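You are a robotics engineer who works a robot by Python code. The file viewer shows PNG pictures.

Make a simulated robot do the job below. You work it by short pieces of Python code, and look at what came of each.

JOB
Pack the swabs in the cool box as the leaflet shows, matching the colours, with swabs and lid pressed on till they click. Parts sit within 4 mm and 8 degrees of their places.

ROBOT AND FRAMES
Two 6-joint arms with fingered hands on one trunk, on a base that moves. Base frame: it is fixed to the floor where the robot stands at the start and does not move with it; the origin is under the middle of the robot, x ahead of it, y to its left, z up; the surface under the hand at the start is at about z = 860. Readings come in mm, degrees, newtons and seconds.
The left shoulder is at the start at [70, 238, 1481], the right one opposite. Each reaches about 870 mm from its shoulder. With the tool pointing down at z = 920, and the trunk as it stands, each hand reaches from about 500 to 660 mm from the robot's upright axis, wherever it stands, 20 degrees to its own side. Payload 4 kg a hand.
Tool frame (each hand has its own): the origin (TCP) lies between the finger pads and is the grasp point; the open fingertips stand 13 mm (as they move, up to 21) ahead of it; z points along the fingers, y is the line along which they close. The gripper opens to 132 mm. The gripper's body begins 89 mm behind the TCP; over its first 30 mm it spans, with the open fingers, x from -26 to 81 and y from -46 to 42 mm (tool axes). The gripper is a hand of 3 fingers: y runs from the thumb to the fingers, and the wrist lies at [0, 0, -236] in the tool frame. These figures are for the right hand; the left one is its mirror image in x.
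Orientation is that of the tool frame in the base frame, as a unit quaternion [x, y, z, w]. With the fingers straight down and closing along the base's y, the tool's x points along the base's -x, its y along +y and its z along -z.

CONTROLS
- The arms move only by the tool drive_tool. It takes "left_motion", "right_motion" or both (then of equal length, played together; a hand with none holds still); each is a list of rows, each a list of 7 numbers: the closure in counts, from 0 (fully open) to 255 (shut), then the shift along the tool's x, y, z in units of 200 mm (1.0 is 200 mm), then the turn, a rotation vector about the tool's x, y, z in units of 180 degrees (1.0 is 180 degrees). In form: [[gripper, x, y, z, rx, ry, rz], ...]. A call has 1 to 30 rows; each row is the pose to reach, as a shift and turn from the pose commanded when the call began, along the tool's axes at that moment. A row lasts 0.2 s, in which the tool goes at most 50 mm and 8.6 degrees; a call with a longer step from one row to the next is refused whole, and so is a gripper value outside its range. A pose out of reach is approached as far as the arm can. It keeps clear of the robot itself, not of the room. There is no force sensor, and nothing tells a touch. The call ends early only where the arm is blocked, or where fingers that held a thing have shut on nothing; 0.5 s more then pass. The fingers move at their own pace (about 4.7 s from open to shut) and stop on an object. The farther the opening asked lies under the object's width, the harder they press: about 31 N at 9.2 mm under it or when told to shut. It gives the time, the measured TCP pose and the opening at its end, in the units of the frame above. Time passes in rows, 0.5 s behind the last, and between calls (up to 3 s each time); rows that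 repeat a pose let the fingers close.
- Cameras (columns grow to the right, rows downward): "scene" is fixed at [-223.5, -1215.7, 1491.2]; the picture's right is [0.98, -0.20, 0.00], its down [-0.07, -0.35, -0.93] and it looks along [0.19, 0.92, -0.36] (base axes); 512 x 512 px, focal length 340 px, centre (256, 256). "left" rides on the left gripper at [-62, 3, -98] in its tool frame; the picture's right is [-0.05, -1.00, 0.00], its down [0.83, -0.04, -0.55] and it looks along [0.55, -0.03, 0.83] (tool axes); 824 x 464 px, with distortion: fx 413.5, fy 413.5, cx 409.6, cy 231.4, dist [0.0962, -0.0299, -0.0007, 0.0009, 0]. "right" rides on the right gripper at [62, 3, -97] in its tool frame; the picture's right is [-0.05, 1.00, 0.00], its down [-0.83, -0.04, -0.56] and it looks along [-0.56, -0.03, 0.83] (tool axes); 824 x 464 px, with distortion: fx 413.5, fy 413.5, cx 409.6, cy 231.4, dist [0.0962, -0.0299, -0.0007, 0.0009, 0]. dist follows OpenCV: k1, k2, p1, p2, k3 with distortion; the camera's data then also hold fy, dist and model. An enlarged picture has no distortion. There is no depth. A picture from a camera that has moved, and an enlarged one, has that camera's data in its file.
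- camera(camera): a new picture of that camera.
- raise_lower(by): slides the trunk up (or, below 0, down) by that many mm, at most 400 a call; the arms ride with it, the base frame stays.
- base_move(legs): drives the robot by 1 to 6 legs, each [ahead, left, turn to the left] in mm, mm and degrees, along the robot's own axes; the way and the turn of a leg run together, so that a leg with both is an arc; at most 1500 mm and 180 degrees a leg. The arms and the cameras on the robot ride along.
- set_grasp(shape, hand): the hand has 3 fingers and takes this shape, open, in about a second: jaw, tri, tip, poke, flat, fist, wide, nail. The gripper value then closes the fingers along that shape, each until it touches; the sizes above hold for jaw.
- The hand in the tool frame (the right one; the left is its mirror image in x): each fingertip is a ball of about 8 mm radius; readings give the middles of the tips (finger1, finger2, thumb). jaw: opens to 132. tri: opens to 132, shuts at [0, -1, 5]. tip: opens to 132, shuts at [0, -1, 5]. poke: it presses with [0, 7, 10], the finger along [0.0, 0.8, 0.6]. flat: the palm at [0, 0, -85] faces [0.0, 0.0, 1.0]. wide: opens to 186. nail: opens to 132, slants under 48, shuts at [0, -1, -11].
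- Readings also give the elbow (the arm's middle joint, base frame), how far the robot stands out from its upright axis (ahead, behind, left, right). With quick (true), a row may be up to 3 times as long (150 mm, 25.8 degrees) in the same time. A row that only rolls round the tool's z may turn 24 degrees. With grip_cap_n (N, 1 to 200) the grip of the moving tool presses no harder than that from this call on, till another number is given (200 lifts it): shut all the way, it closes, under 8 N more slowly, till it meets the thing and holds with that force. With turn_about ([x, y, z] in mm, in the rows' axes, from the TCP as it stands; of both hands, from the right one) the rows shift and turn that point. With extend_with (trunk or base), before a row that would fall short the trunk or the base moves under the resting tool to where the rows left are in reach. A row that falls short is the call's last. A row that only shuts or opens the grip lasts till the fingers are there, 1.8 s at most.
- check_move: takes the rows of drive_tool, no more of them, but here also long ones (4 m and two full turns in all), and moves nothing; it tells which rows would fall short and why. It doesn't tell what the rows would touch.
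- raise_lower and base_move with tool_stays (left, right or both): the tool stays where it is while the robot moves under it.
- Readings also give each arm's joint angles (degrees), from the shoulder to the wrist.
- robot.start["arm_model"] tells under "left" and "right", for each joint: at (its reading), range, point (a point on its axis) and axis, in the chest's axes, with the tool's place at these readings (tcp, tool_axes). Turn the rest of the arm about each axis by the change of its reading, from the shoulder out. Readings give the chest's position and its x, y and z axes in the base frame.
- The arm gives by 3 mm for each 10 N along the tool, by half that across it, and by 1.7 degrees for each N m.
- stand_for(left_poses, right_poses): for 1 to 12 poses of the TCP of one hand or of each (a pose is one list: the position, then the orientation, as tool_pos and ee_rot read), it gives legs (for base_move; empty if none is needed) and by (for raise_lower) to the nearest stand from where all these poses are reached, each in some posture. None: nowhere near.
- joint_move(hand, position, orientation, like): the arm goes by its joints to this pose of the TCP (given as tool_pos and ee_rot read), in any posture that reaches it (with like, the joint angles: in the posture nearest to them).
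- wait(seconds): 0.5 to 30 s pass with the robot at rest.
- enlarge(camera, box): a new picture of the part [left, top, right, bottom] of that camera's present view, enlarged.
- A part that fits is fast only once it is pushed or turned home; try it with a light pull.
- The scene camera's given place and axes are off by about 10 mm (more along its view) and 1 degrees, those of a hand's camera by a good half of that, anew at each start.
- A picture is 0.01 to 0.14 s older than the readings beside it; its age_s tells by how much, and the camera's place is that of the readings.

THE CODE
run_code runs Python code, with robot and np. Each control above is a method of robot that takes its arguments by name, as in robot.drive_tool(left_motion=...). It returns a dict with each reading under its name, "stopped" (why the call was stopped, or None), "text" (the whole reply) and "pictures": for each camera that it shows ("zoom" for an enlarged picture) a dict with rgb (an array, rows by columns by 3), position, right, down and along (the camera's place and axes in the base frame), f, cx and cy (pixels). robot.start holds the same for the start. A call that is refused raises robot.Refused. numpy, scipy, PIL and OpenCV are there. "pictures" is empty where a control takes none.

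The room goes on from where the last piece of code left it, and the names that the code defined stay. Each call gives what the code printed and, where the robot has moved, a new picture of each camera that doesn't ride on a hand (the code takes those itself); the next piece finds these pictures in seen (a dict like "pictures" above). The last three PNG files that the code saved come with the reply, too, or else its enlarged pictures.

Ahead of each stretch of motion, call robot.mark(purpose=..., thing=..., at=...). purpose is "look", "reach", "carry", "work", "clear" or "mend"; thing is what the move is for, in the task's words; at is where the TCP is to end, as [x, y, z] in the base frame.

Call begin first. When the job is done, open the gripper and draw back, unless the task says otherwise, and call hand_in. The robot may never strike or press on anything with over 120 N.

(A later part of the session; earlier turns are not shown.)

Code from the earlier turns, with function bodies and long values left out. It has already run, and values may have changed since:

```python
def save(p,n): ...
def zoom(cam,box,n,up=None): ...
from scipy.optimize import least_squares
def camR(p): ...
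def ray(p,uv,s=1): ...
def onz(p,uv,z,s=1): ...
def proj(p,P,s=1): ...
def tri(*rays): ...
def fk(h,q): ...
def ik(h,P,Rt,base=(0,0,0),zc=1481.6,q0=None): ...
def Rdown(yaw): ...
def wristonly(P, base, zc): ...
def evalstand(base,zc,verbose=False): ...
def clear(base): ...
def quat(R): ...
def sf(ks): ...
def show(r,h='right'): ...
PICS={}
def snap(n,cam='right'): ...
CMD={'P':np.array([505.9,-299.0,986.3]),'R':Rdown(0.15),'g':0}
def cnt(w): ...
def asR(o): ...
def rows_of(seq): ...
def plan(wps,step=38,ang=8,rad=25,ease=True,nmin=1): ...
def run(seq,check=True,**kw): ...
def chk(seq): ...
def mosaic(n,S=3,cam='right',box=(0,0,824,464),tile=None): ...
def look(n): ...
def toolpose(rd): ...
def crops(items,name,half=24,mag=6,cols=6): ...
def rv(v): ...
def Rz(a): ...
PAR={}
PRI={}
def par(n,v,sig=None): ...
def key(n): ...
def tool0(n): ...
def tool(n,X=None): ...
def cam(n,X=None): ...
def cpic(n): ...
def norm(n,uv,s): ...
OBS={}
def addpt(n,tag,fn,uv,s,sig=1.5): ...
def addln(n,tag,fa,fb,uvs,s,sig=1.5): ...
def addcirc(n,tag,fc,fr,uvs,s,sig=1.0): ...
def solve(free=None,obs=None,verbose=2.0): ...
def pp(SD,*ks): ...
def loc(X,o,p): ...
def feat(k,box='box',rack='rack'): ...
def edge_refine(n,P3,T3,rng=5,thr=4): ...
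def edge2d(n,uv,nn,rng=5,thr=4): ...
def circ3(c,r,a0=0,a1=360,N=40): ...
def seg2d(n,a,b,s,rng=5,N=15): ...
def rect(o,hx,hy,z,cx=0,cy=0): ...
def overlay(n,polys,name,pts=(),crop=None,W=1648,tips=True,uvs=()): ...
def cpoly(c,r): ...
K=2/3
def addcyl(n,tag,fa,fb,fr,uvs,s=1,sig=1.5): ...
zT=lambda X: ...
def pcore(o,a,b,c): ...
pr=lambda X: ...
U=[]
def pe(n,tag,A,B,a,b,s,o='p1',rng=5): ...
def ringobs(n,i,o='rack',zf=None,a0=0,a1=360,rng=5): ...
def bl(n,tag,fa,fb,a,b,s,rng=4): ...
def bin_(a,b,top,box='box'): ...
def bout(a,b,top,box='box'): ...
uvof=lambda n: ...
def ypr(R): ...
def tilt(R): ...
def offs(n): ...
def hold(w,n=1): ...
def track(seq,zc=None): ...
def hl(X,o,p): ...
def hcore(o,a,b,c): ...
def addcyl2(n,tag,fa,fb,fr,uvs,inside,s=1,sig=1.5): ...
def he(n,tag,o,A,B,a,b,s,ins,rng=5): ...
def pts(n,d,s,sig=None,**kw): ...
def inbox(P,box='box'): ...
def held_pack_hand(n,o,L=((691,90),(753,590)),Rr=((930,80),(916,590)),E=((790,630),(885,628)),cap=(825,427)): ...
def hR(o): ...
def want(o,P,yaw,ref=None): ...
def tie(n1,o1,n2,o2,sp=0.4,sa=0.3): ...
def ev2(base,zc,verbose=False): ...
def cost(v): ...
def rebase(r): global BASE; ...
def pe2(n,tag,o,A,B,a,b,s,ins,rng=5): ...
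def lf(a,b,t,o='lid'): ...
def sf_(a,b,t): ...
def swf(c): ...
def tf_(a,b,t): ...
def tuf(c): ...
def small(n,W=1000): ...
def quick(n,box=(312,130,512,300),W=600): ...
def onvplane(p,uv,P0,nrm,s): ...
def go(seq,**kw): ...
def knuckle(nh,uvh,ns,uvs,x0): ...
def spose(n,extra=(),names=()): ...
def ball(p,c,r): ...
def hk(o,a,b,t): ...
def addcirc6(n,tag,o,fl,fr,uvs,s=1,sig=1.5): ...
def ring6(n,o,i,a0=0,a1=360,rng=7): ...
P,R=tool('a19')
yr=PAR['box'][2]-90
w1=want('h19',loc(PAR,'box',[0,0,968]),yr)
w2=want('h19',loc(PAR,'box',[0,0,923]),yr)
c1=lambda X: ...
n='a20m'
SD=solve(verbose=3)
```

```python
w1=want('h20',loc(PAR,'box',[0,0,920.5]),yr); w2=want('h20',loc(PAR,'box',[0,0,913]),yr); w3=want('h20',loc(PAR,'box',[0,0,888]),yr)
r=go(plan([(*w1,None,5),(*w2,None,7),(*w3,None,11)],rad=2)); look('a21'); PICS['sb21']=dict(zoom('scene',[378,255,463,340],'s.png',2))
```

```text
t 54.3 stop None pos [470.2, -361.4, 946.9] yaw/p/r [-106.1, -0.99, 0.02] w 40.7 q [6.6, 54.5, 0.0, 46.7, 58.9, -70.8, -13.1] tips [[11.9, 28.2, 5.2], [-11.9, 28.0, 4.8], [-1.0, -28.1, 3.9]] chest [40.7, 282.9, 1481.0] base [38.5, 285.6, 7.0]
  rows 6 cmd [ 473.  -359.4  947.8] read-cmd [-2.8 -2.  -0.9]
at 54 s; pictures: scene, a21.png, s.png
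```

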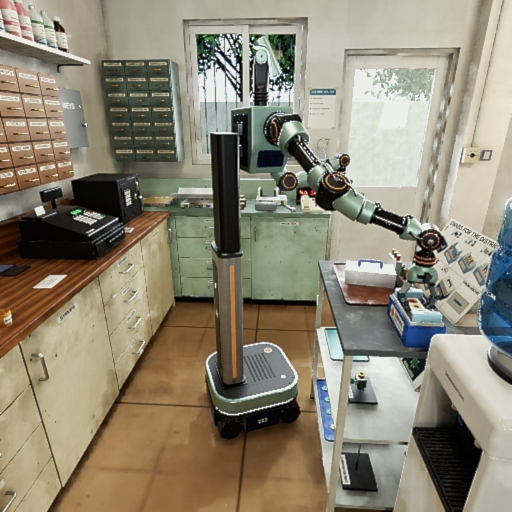

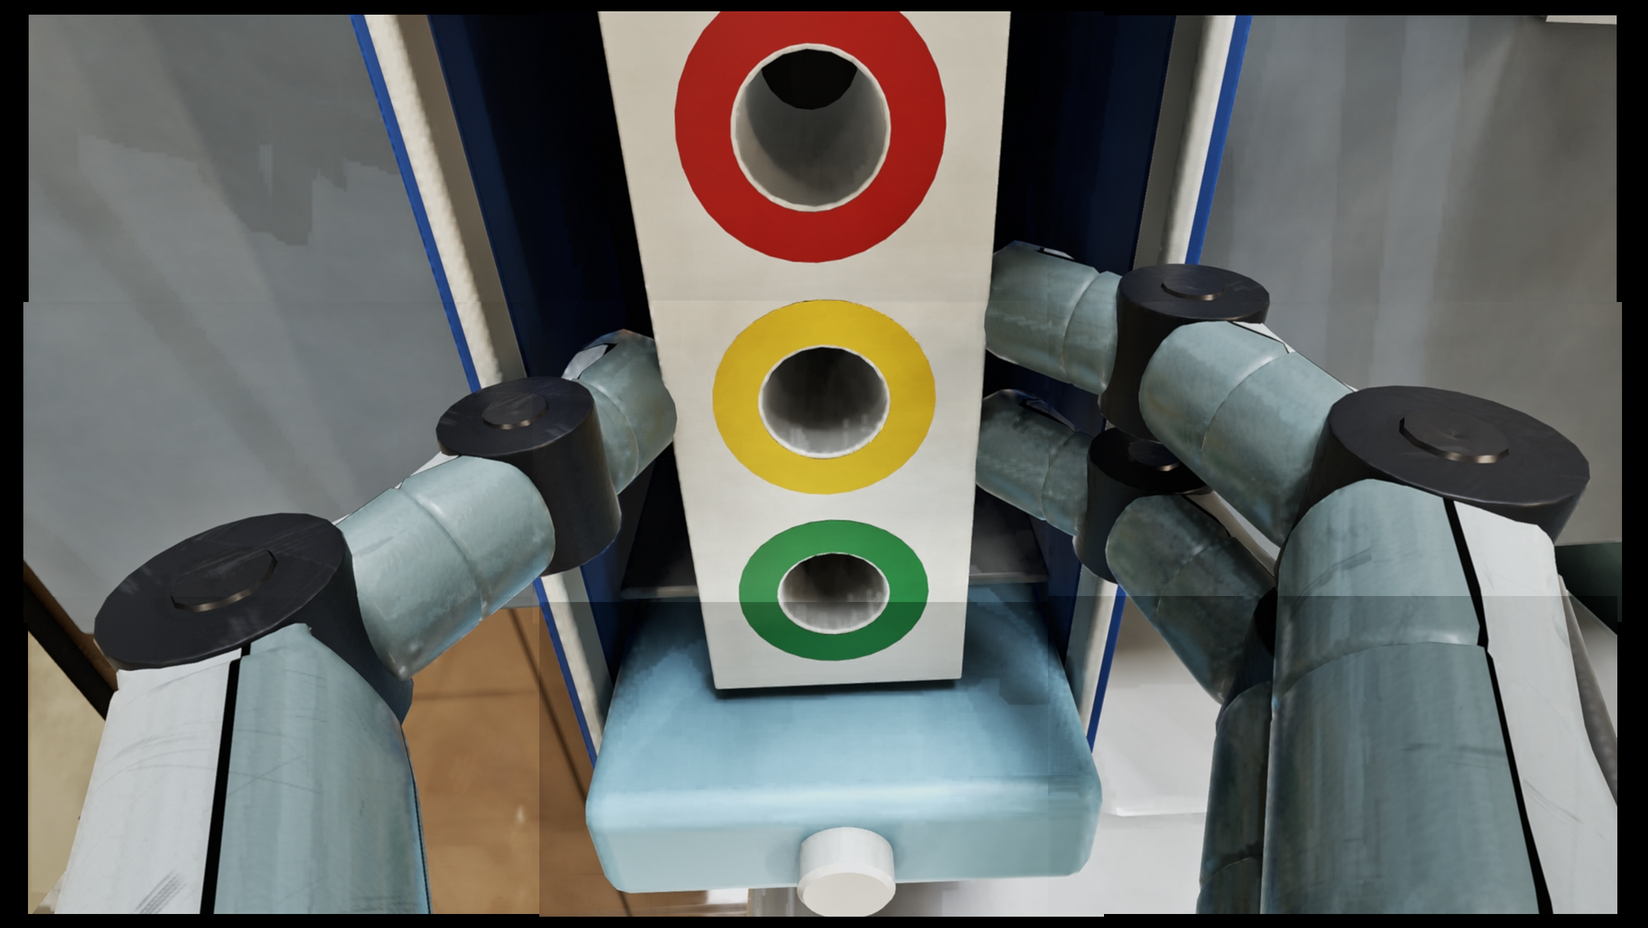

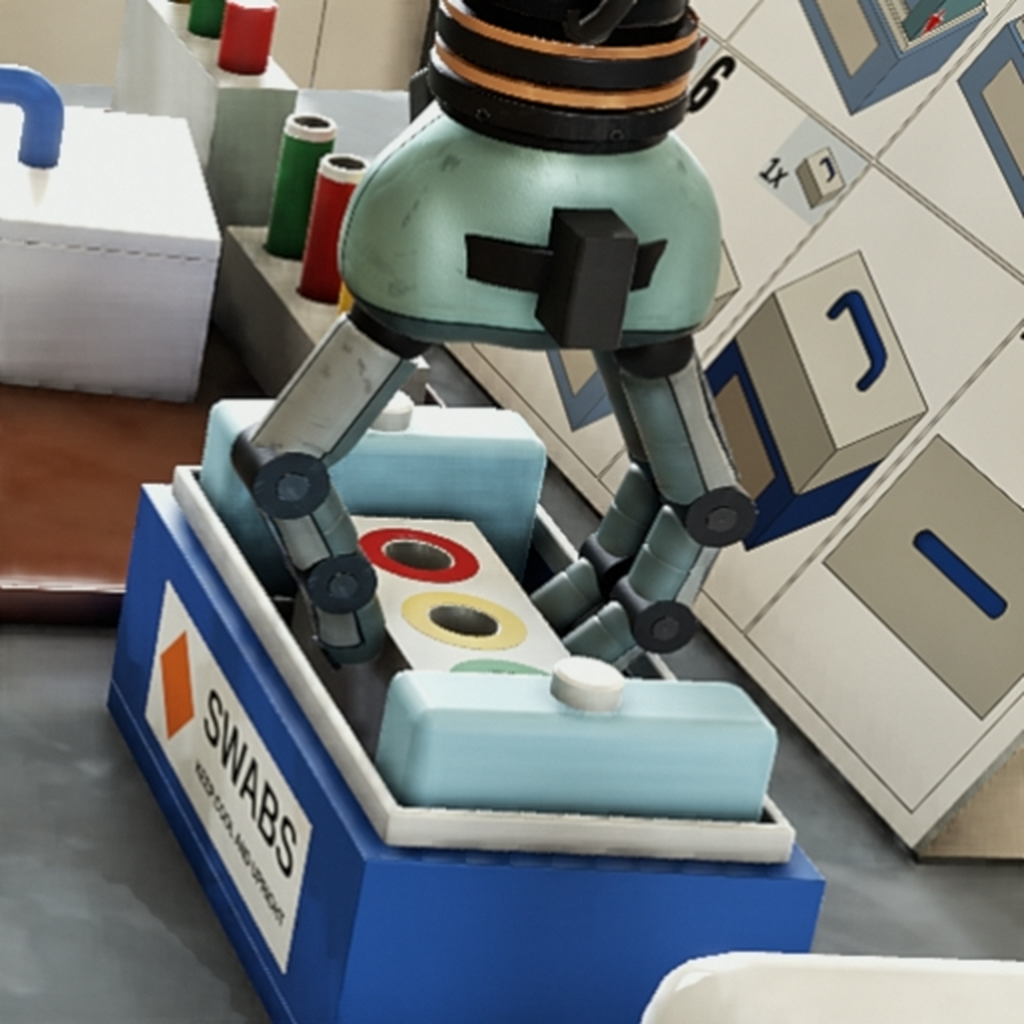

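```python
n='a21m'; par('h21',[471,-362,888,0,0,-106]); tie('a19m','h19',n,'h21',0.1,0.1)
addpt(n,'cap1',c1,(846,892),K,2)
bl(n,'s1',feat('sh-+'),feat('sh--'),(353,20),(470,385),K); bl(n,'s2',feat('sh++'),feat('sh+-'),(1252,20),(1201,255),K)
bl(n,'s1b',feat('sh-+'),feat('sh--'),(540,608),(590,760),K); bl(n,'s2b',feat('sh++'),feat('sh+-'),(1122,605),(1094,740),K)
bl(n,'i2',bin_(1,1,0),bin_(1,-1,0),(1175,20),(1133,265),K); bl(n,'i4',bin_(-1,1,0),bin_(-1,-1,0),(429,20),(526,370),K)
bl(n,'o1',bout(-1,1,1),bout(-1,-1,1),(365,20),(480,380),K); bl(n,'o2',bout(1,1,1),bout(1,-1,1),(1236,20),(1187,255),K)
addpt(n,'dR-',feat('dR-'),(620,593),K,2.5); addpt(n,'dR+',feat('dR+'),(1047,578),K,2.5)
addpt('sb21','k',hk('h21',-1,1,1),(472,522),2,2.5)
SD=solve(verbose=3); pp(SD,'box','bw','h21','pose_a21')
print('bottom',inbox(hl(PAR,'h21',[0,0,0])),'top',inbox(hl(PAR,'h21',[0,0,PAR['rd'][2]])),'offs',offs('a21'))
P,R=tool('a21'); fk_,_=knuckle('a21m',(1190,287),'sb21',(662,628),12); tk_,_=knuckle('a21m',(516,408),'sb21',(340,584),0); print(fk_,tk_)
zrim=PAR['zt'][0]+PAR['bw'][4]; print('rim',zrim,'rib top',PAR['zt'][0]+PAR['bi'][4])
for nm,tip,kn,rr,sx in (('finger',[0,28.1,5],[0,fk_[1],fk_[2]],7.5,1),('thumb',[0,-28.1,3.7],[0,tk_[1],tk_[2]],9.3,-1)):
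    a=inbox(P+R@tip)[[0,2]]; b=inbox(P+R@kn)[[0,2]]; d=(b-a)/np.linalg.norm(b-a)
    print(nm,a,b,[round(abs(np.cross(np.r_[d,0],np.r_[np.array([sx*PAR['bw'][0],zrim+dz])-a,0])[2])-rr,1) for dz in (0,3,5,7,9)])
```

```text
rms 0.31
box [470.89, -361.61, -16.12] +- [0.28, 0.28, 0.08]
bw [45.2, 90.08, 48.53, 93.31, 83.54] +- [0.09, 0.19, 0.12, 0.2, 0.36]
h21 [471.12, -361.74, 887.64, 0.03, 0.03, -106.19] +- [0.39, 0.46, 2.4, 0.18, 0.26, 0.14]
pose_a21 [-0.1, -0.23, 0.36, -0.03, 0.02, 0.05] +- [0.27, 0.37, 0.21, 0.07, 0.08, 0.06]
bottom [  0.3  -0.1 887.6] top [  0.3  -0.1 947.1] offs (array([-2.7, -1.9, -0.3]), array([ 0.1,  0.2, -0.1]))
[ 7.5 43.5 -9.9] [  9.4 -35.5 -14.3]
rim 942.843157270917 rib top 885.0143755058875
finger [ 27.5 943. ] [ 42.6 958.1] [np.float64(5.1), np.float64(3.0), np.float64(1.6), np.float64(0.2), np.float64(-1.2)]
thumb [-28.7 943.3] [-36.5 961.1] [np.float64(6.0), np.float64(4.8), np.float64(4.0), np.float64(3.2), np.float64(2.4)]
at 54 s; pictures: none, as the robot has not moved
```

```python
w1=want('h21',loc(PAR,'box',[0,0,881.8]),yr)
r=go(plan([(*w1,None,3)])); print(offs('a21')); snap('a22'); small('a22',824)
robot.mark(purpose='clear',thing='tube rack',at=(CMD['P']+[0,0,50]).tolist())
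r=run(hold(45.5)); look('a23'); PICS['sb23']=dict(zoom('scene',[378,255,463,340],'s.png',2))
```

```text
t 55.0 stop None pos [470.0, -361.6, 942.4] yaw/p/r [-106.26, -1.05, -0.07] w 40.7 q [7.3, 53.7, 0.0, 45.5, 58.1, -70.2, -13.7] tips [[11.9, 28.2, 5.2], [-11.9, 28.0, 4.8], [-1.0, -28.1, 3.9]] chest [40.6, 282.9, 1481.0] base [38.5, 285.6, 7.0]
  rows 2 cmd [ 472.7 -359.2  941.9] read-cmd [-2.7 -2.4  0.5]
(array([-2.7, -1.9, -0.3]), array([ 0.1,  0.2, -0.1]))
t 55.9 stop None pos [470.0, -361.1, 942.9] yaw/p/r [-106.1, -1.12, -0.16] w 44.0 q [7.5, 53.7, 0.0, 45.4, 58.0, -70.2, -13.8] tips [[11.8, 29.7, 4.8], [-12.8, 30.6, 4.8], [0.3, -30.2, 4.4]] chest [40.0, 283.2, 1481.1] base [38.5, 285.6, 7.0]
  rows 1 cmd [ 472.7 -359.2  941.9] read-cmd [-2.7 -1.9  1. ]
at 56 s; pictures: scene, a22.png, a23.png, s.png
```

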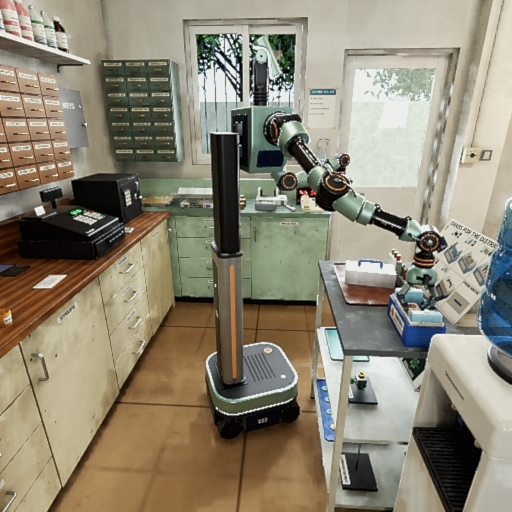

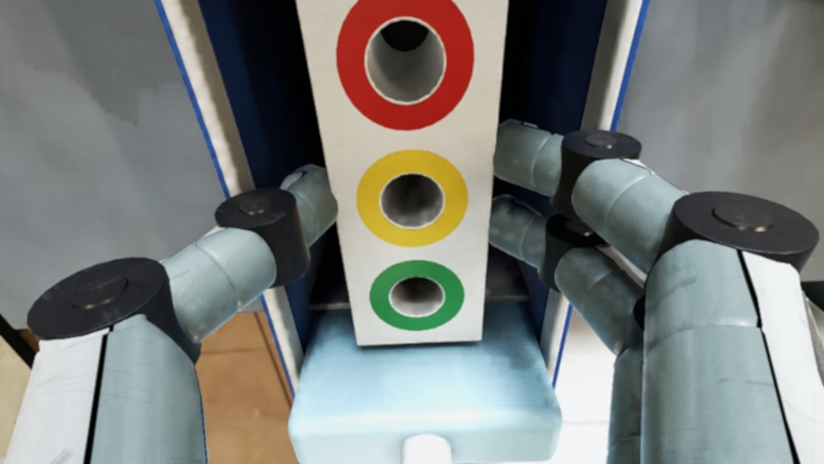

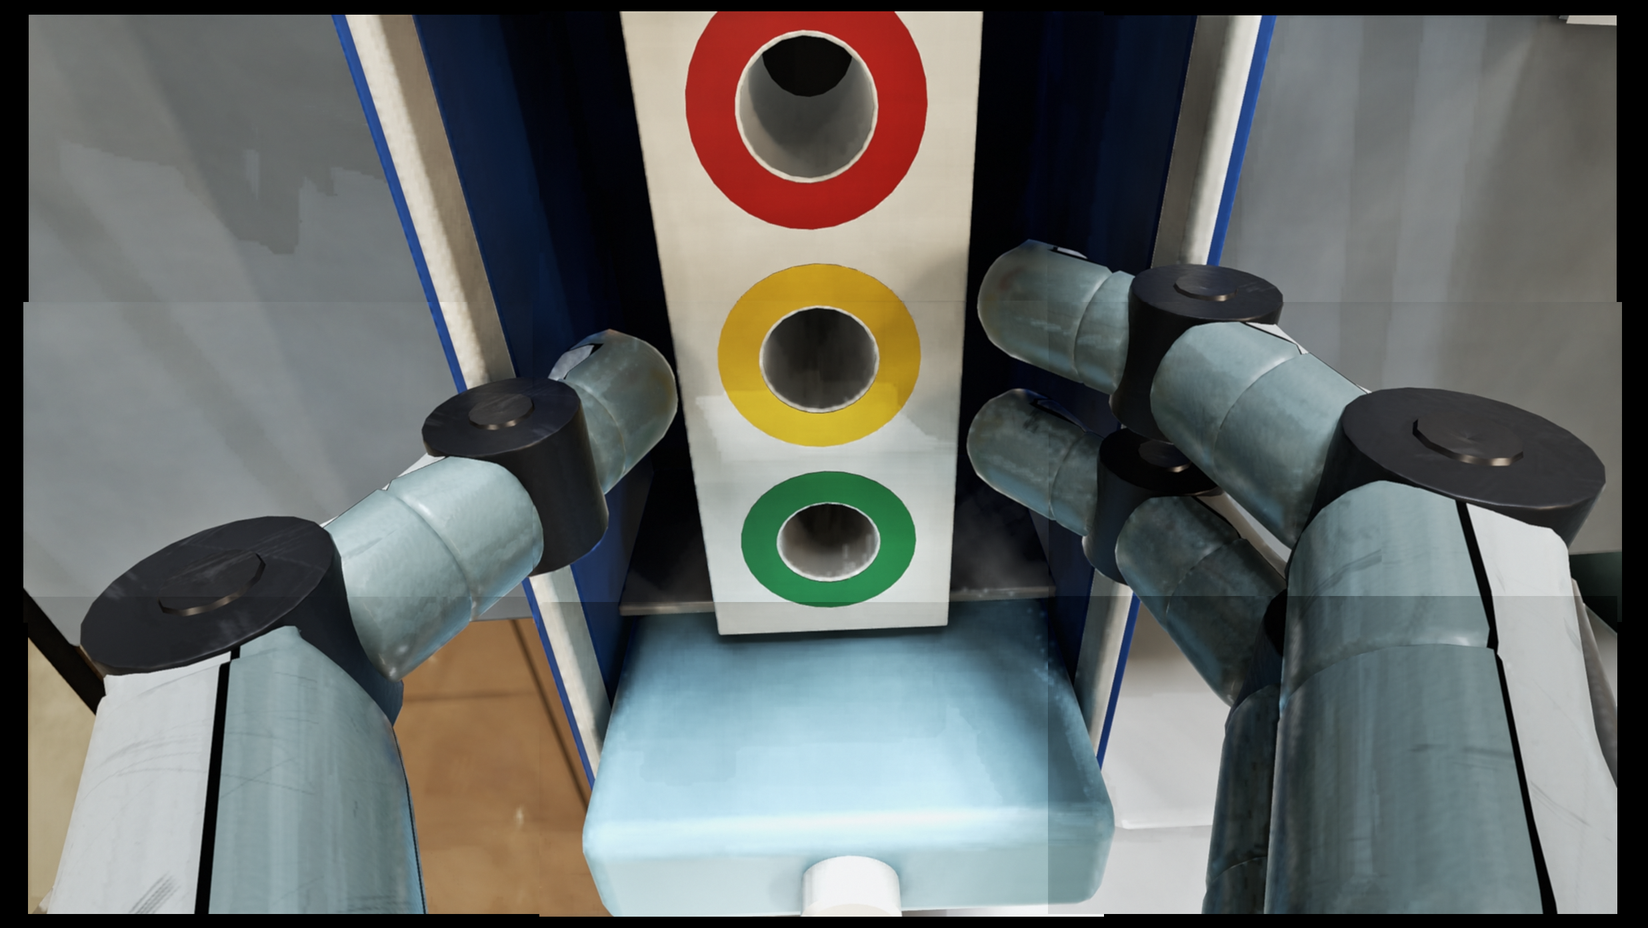

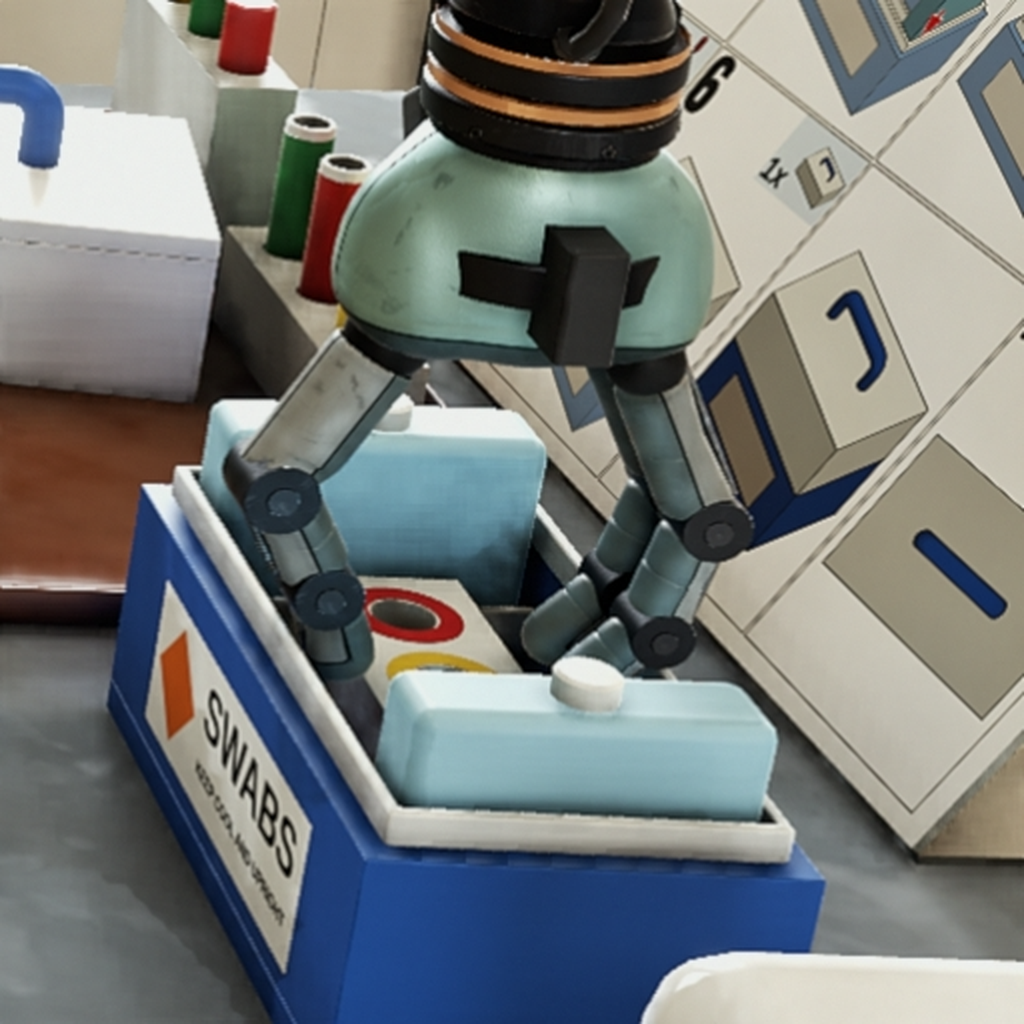

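```python
n='a23m'; par('hr',[471,-362,868,0,0,-106])
bl(n,'s1',feat('sh-+'),feat('sh--'),(333,20),(456,388),K); bl(n,'s2',feat('sh++'),feat('sh+-'),(1277,20),(1223,255),K)
bl(n,'s1b',feat('sh-+'),feat('sh--'),(541,640),(588,780),K); bl(n,'s2b',feat('sh++'),feat('sh+-'),(1138,605),(1104,760),K)
bl(n,'i2',bin_(1,1,0),bin_(1,-1,0),(1197,20),(1153,262),K); bl(n,'i4',bin_(-1,1,0),bin_(-1,-1,0),(414,20),(514,372),K)
addpt(n,'dR-',feat('dR-'),(620,610),K,2.5); addpt(n,'dR+',feat('dR+'),(1057,591),K,2.5)
addpt(n,'k1',hk('hr',1,-1,1),(719,635),K); addpt(n,'k2',hk('hr',1,1,1),(948,625.5),K)
addpt('sb23','k',hk('hr',-1,1,1),(458,580),2,2.5)
bl(n,'ke1',hk('hr',1,-1,1),hk('hr',-1,-1,1),(621,20),(665,320),K); bl(n,'ke2',hk('hr',1,1,1),hk('hr',-1,1,1),(983,20),(965,320),K)
PRI['hr']=(np.array([471,-362,868,0,0,-106.]),np.array([50,50,50,2,2,20.]))
spose(n,['hr'],['sb23']); ring6(n,'hr',-1,-110,110); ring6(n,'hr',0); ring6(n,'hr',1)
SD=solve(verbose=3); pp(SD,'box','hr','pose_a23','tu','tug','tur','tuy','ts')
print('bottom',inbox(hl(PAR,'hr',[0,0,0])),'top',inbox(hl(PAR,'hr',[0,0,PAR['rd'][2]])),offs('a23'))
# tube radius from a15 / a12
c=cpic('a15m')
for nm,a,b in (('y',(899,800),(961,790)),('r',(1020,830),(1082,818)),('g',(1138,860),(1195,848))):
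    Pm=np.r_[PAR['tu'+nm],0]; ds=[]
    for q in (a,b):
        u=seg2d('a15m',np.array(q)-[3,15],np.array(q)+[3,15],K,8).mean(0); o_,d=ray(c,u); nn=np.cross(d,[0,0,1]); nn/=np.linalg.norm(nn); ds.append(nn@(Pm-o_))
    print(nm,np.round(ds,2),abs(ds[0]-ds[1]))
```

```text
rms 0.22
rms 0.3
box [470.85, -361.61, -16.12] +- [0.26, 0.27, 0.07]
hr [469.93, -362.26, 869.3, -0.14, -0.01, -106.25] +- [0.54, 0.48, 2.4, 0.24, 0.47, 0.11]
pose_a23 [0.08, 0.1, -0.55, -0.01, 0.0, -0.02] +- [0.25, 0.37, 0.21, 0.07, 0.08, 0.05]
tu [35.94, 8.0, 84.35] +- [0.84, 1.0, 0.47]
tug [634.09, -43.01] +- [0.8, 1.01]
tur [624.78, -77.47] +- [0.73, 0.87]
tuy [615.13, -112.33] +- [0.61, 0.62]
ts [624.72, -77.64, -15.06] +- [0.45, 0.47, 0.29]
bottom [ -0.7  -0.9 869.3] top [ -0.7  -0.7 928.7] (array([-3.2, -2.4,  0.7]), array([ 0. ,  0.1, -0.2]))
y [-7.5  8.5] 15.99497112772016
r [-7.8  8.3] 16.072954741579757
g [-7.8  8.3] 16.102292171756726
at 56 s; pictures: none, as the robot has not moved
```

```python
RT=Rdown(-106)@rv([-3.5,0,0]); GP=np.array([0,3.0,4.2])
def tubeG(c): return np.r_[PAR['tu'+c],zT(PAR)+PAR['tu'][2]-8.5]-RT@GP
G=tubeG('r'); o=np.array([-2.3,-1.5,0.5])
robot.mark(purpose='reach',thing='red tube',at=G.tolist())
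seq=plan([(CMD['P']+[0,0,8],CMD['R'],None,12),(CMD['P']+[2,0,62],RT,None,22),(G-o+[-12,-25,56],RT,42,44),(G-o+[0,0,27],RT,42,20)],rad=18)
r=go(seq); look('a24'); PICS['st24']=dict(zoom('scene',[378,240,428,290],'s.png',1.5))
```

```text
t 59.2 stop None pos [619.8, -77.3, 969.7] yaw/p/r [-106.12, -3.09, -0.68] w 42.3 q [22.3, 23.8, 0.0, 68.7, 21.4, -89.3, 14.5] tips [[11.9, 29.1, 5.0], [-12.1, 29.0, 6.1], [0.3, -30.2, 4.4]] chest [40.4, 283.2, 1481.5] base [38.5, 285.6, 7.0]
  rows 13 cmd [624.  -75.1 969.8] read-cmd [-4.2 -2.2 -0.1]
at 59 s; pictures: scene, a24.png, s.png
```

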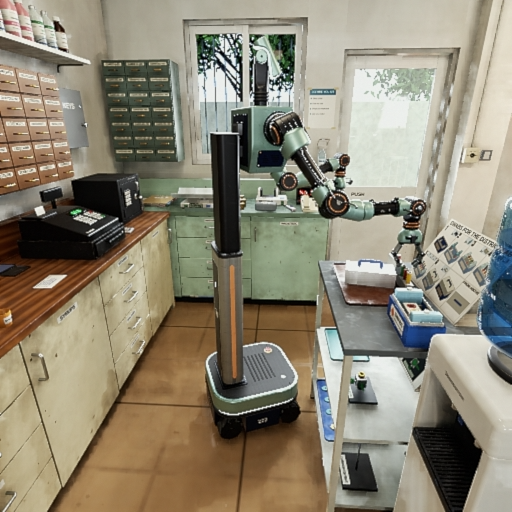

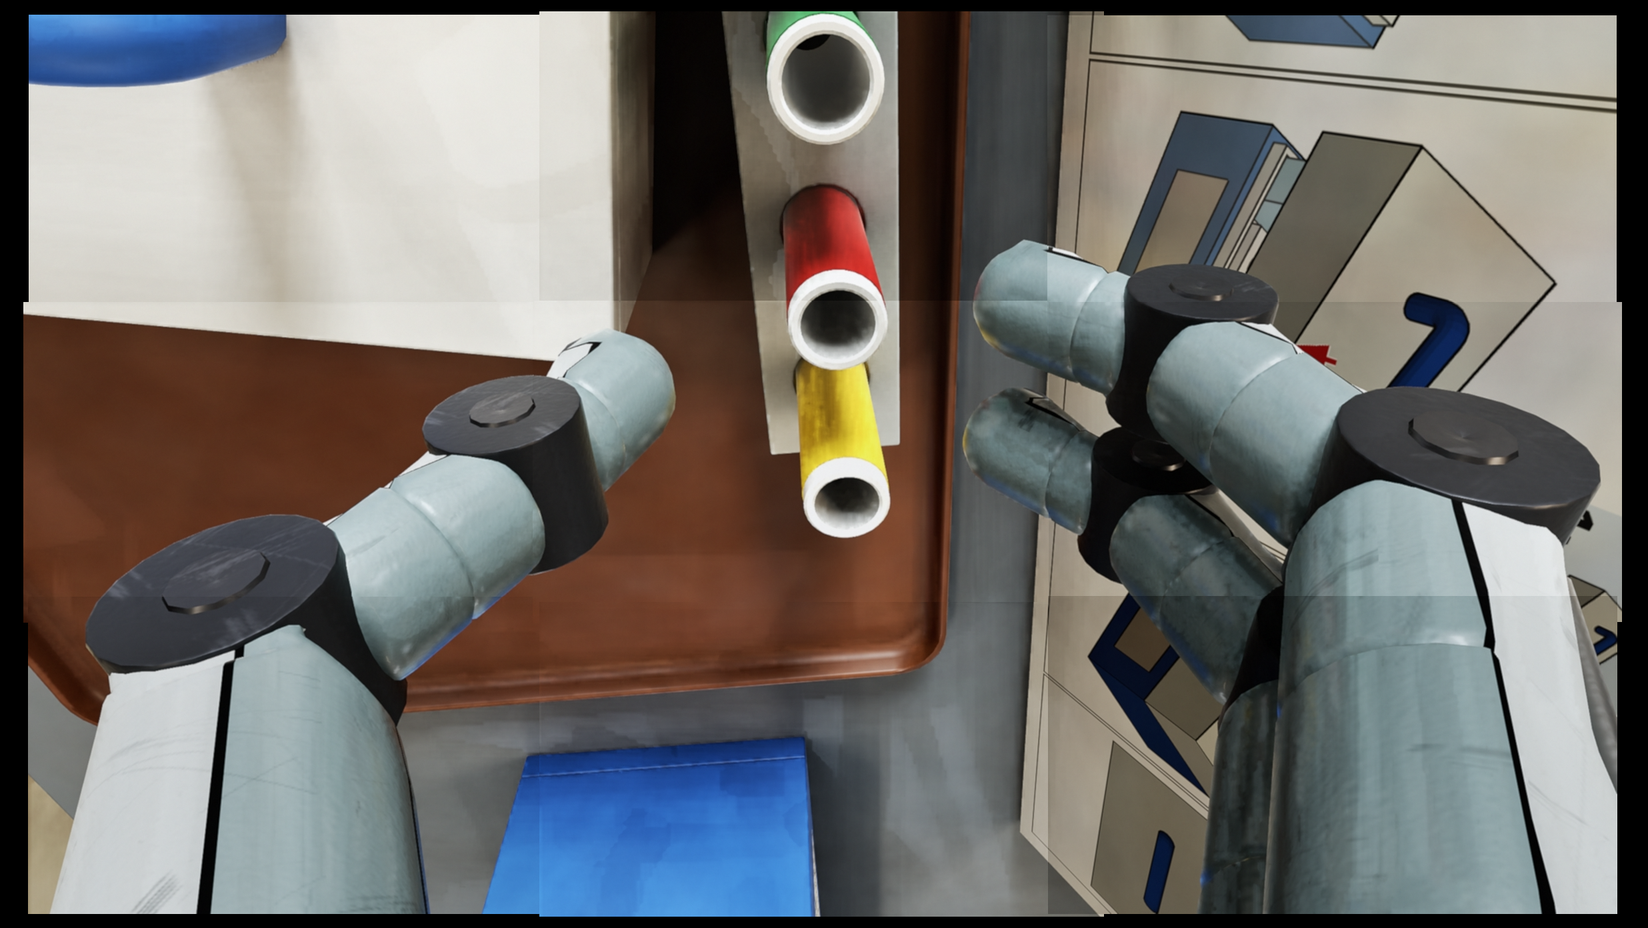

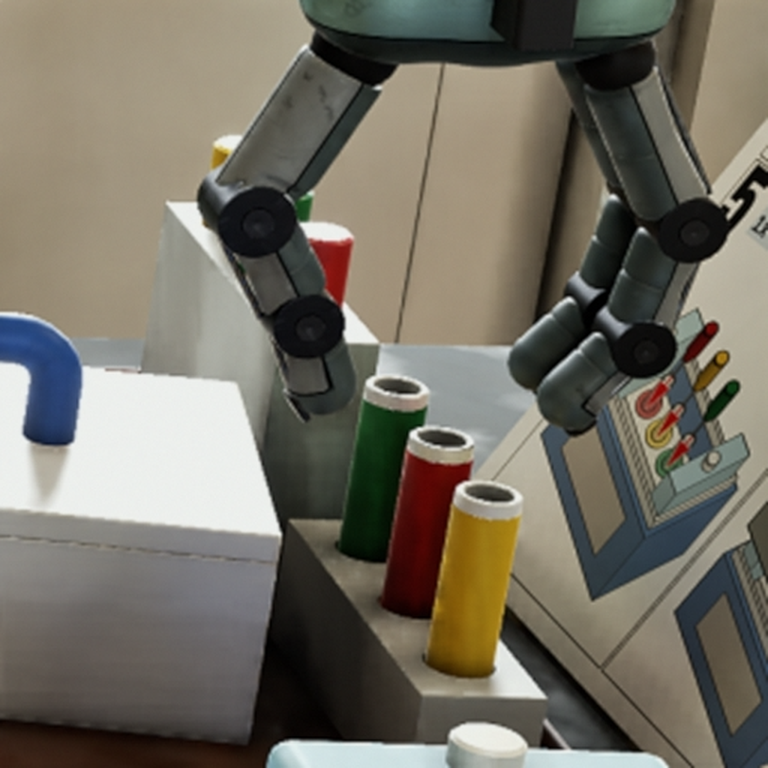

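```python
n='a24m'
pts(n,{'bo-+':(527,757),'bo++':(804,738),'lc':(1020,831),'fc':(1032,833),'r2':(1113,741),'pc':(1088,657)},K,sig=2)
for k,uv in {(-1,-1,1):(771,454),(1,-1,1):(900,444)}.items(): addpt(n,'ts'+str(k),tf_(*k),uv,K,2)
bl(n,'lide',lf(1,-1,1),lf(-1,-1,1),(60,318),(530,358),K)
def edgepts(n,ps,s,cen,rng=5):
    uv=np.array(ps,float)/s; nn=uv-np.array(cen)/s; nn/=np.linalg.norm(nn,axis=1)[:,None]; return edge2d(n,uv,nn,rng)
for c,cen in (('g',(826,83)),('r',(838,324)),('y',(847,502))):
    Pc=onz(cpic(n),cen,zT(PAR)+PAR['tu'][2],K)
    u=edge_refine(n,*circ3(Pc,8.1,-106-95,-106+95),rng=6); U.append((n,u)); addcirc(n,'tu'+c,tuf(c),lambda X:X['tu'][1],u,1,1.5)
SD=solve(verbose=3); pp(SD,'tu','tug','tur','tuy','pose_a24','lid','mount')
c=cpic(n); zt_=zT(PAR)+PAR['tu'][2]
print('inner r',[np.linalg.norm(onz(c,q,zt_,K)[:2]-PAR['tug']).round(1) for q in [(781,83),(871,80),(777,83)]], [np.linalg.norm(onz(c,(812,50),zz,K)[:2]-PAR['tug']).round(1) for zz in (866,870,874)])
o,oa=offs('a24'); print(o,oa); G=tubeG('r')
r=go(plan([(G-o+[0,0,14],RT,34,12),(G-o,RT,28,8)],rad=4)); look('a25'); small('a25',824); print(G,tool('a25')[0])
```

```text
rms 0.3
tu [35.96, 7.93, 83.91] +- [0.69, 0.08, 0.31]
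tug [634.56, -42.37] +- [0.36, 0.37]
tur [625.09, -76.93] +- [0.34, 0.35]
tuy [615.55, -111.71] +- [0.32, 0.35]
pose_a24 [0.22, -0.15, -0.0, 0.02, -0.03, 0.06] +- [0.35, 0.38, 0.4, 0.07, 0.08, 0.07]
lid [513.95, 11.88, -25.9] +- [0.42, 0.37, 0.16]
mount [-4.12, -0.62, -1.49, 0.46, -0.69, -0.25] +- [0.24, 0.24, 2.33, 0.05, 0.05, 0.06]
inner r [np.float64(6.1), np.float64(6.2), np.float64(6.6)] [np.float64(6.8), np.float64(6.3), np.float64(5.7)]
[-3.6 -1.9  0.1] [ 0.3  0.2 -0. ]
t 60.5 stop None pos [624.1, -76.1, 943.0] yaw/p/r [-106.12, -3.19, -0.61] w 26.4 q [23.6, 22.3, 0.0, 62.5, 19.9, -84.5, 12.9] tips [[12.0, 23.1, 5.8], [-11.8, 21.9, 6.4], [0.8, -22.3, 3.8]] chest [40.5, 283.2, 1481.5] base [38.5, 285.6, 7.0]
  rows 4 cmd [625.6 -74.1 942.5] read-cmd [-1.5 -2.   0.5]
[622.  -76.  942.6] [623.9 -75.6 943. ]
at 60 s; pictures: scene, a25.png
```

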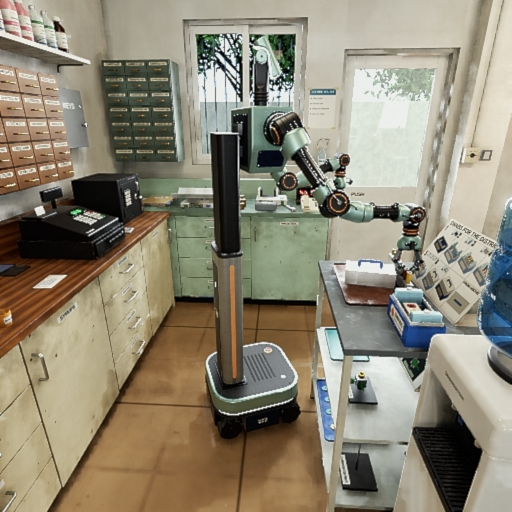

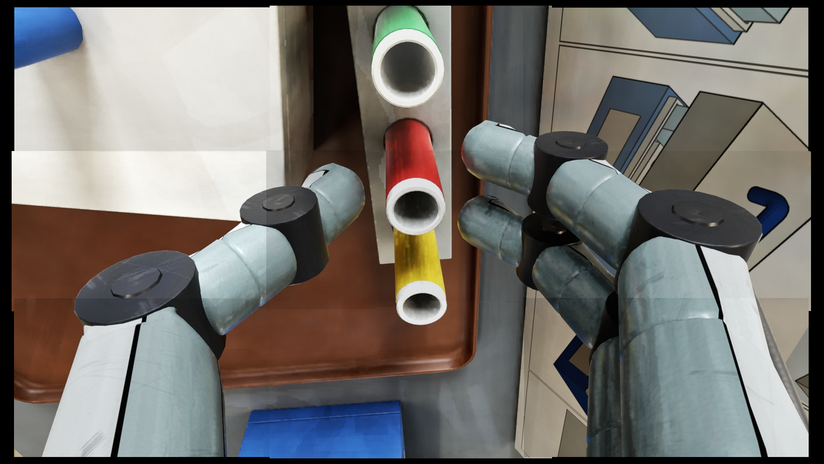

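```python
def fitcirc(n,P0,r,a0=-201,a1=-11,rng=10):
    P=np.array(P0,float); c=cpic(n)
    for rg in (rng,5,3):
        u=edge_refine(n,*circ3(P,r,a0,a1),rng=rg); Q=np.array([onz(c,q,P[2]) for q in u])
        s=least_squares(lambda v:np.linalg.norm(Q[:,:2]-v,axis=1)-r,P[:2],loss='soft_l1',f_scale=0.1); P[:2]=s.x
    return P,round(float(np.median(np.abs(s.fun))),2),len(u)
def intool(n,P): Pt,R=tool(n); return R.T@(np.array(P)-Pt)
n='a25m'; Pc,e,m=fitcirc(n,onz(cpic(n),(832,421),zt_,K),7.93,rng=5); d=intool(n,Pc-[0,0,8.5]); print(Pc,e,m,d)
sh=d-GP; sh[2]=0; assert np.linalg.norm(sh)<3
P1=CMD['P']+CMD['R']@sh
r=run([(P1,CMD['R'],cnt(20)),(P1,CMD['R'],cnt(0))],grip_cap_n=8); look('a26'); PICS['st26']=dict(zoom('scene',[378,245,428,295],'s.png',1.5))
```

```text
[625.6 -76.2 947.1] 0.06 39 [-0.2  1.5  4.5]
t 62.2 stop None pos [621.0, -76.3, 944.5] yaw/p/r [-106.12, -3.09, -0.68] w 5.7 q [22.9, 22.4, 0.0, 63.3, 20.1, -84.7, 13.2] tips [[12.0, 10.7, 5.8], [-12.3, 9.8, 5.0], [-0.2, -11.2, 3.9]] chest [40.5, 283.2, 1481.5] base [38.5, 285.6, 7.0]
  rows 2 cmd [624.1 -73.8 942.5] read-cmd [-3.1 -2.5  2. ]
at 62 s; pictures: scene, a26.png, s.png
```

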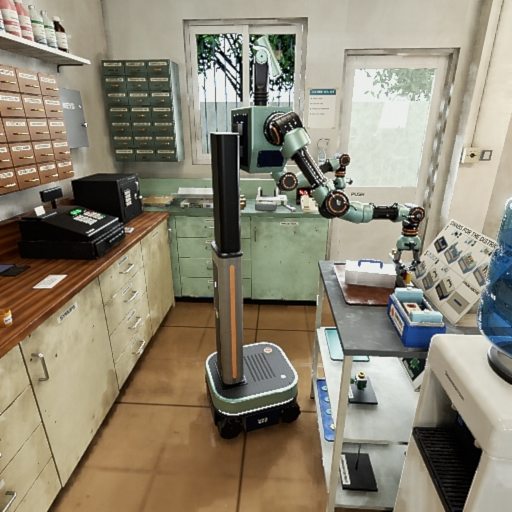

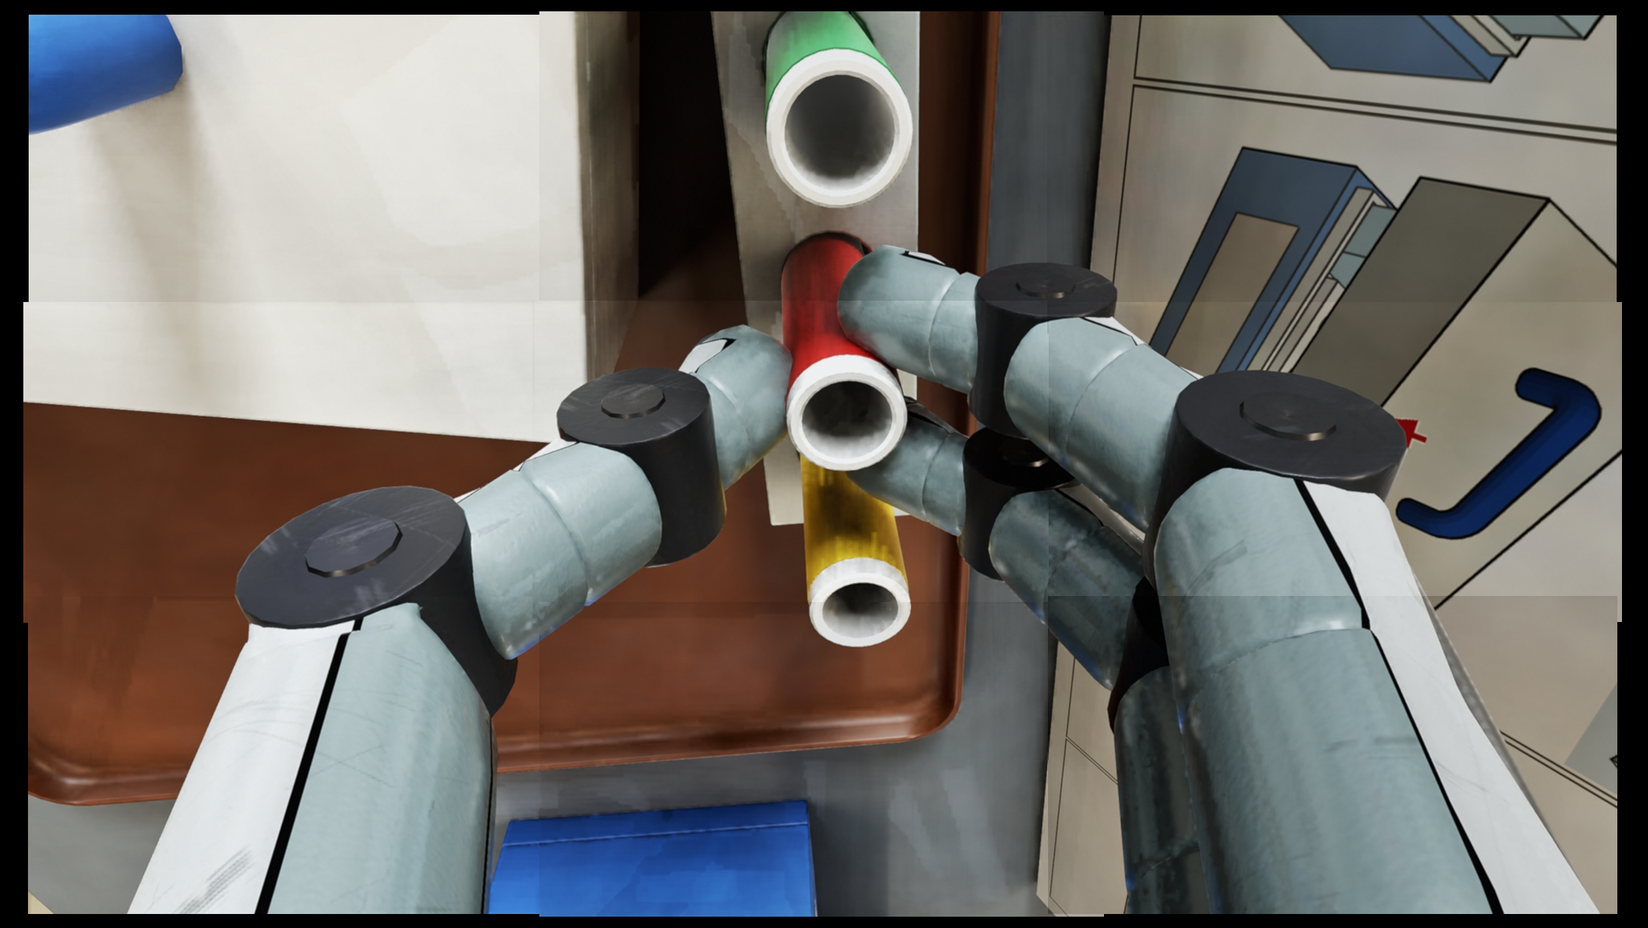

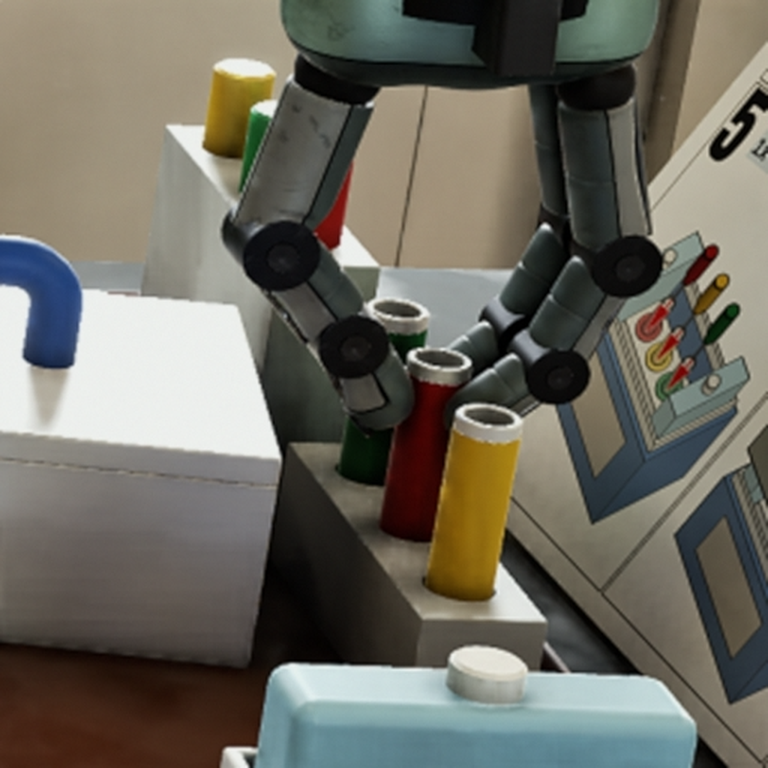

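```python
HI={'r':-1,'y':0,'g':1}
def hole(c,o='hr'): return hl(PAR,o,[HI[c]*PAR['ring'][0],0,PAR['rd'][2]])
OB_=np.array([-2.9,-2.1,0.3])
def carry_tube(c,name):
    T=hole(c)+[0,0,6+72.5]-RT@GP-OB_
    robot.mark(purpose='carry',thing=name,at=(T+OB_-[0,0,62]).tolist())
    P0=CMD['P'].copy(); d=T-P0; d[2]=0; d/=np.linalg.norm(d)
    seq=plan([(P0+[0,0,42],RT,None,16),(np.r_[P0[:2]+d[:2]*8,1040],RT,None,30),(np.r_[P0[:2]+d[:2]*110,1063],RT,None,40),(np.r_[T[:2],1063],RT,None,40),(T,RT,None,18)],rad=16)
    return go(seq)
r=carry_tube('r','red tube'); look('a27'); PICS['sb27']=dict(zoom('scene',[388,262,443,317],'s.png',2))
```

```text
t 65.9 stop None pos [478.0, -326.7, 1010.5] yaw/p/r [-106.12, -3.07, -0.84] w 5.4 q [-11.1, 67.2, 0.0, 70.9, 71.8, -68.7, 4.6] tips [[12.0, 10.7, 5.8], [-12.3, 9.8, 5.0], [-0.2, -11.2, 3.9]] chest [39.9, 283.1, 1480.8] base [38.5, 285.6, 7.0]
  rows 16 cmd [ 479.8 -324.5 1010.6] read-cmd [-1.8 -2.2 -0.1]
at 66 s; pictures: scene, a27.png, s.png
```

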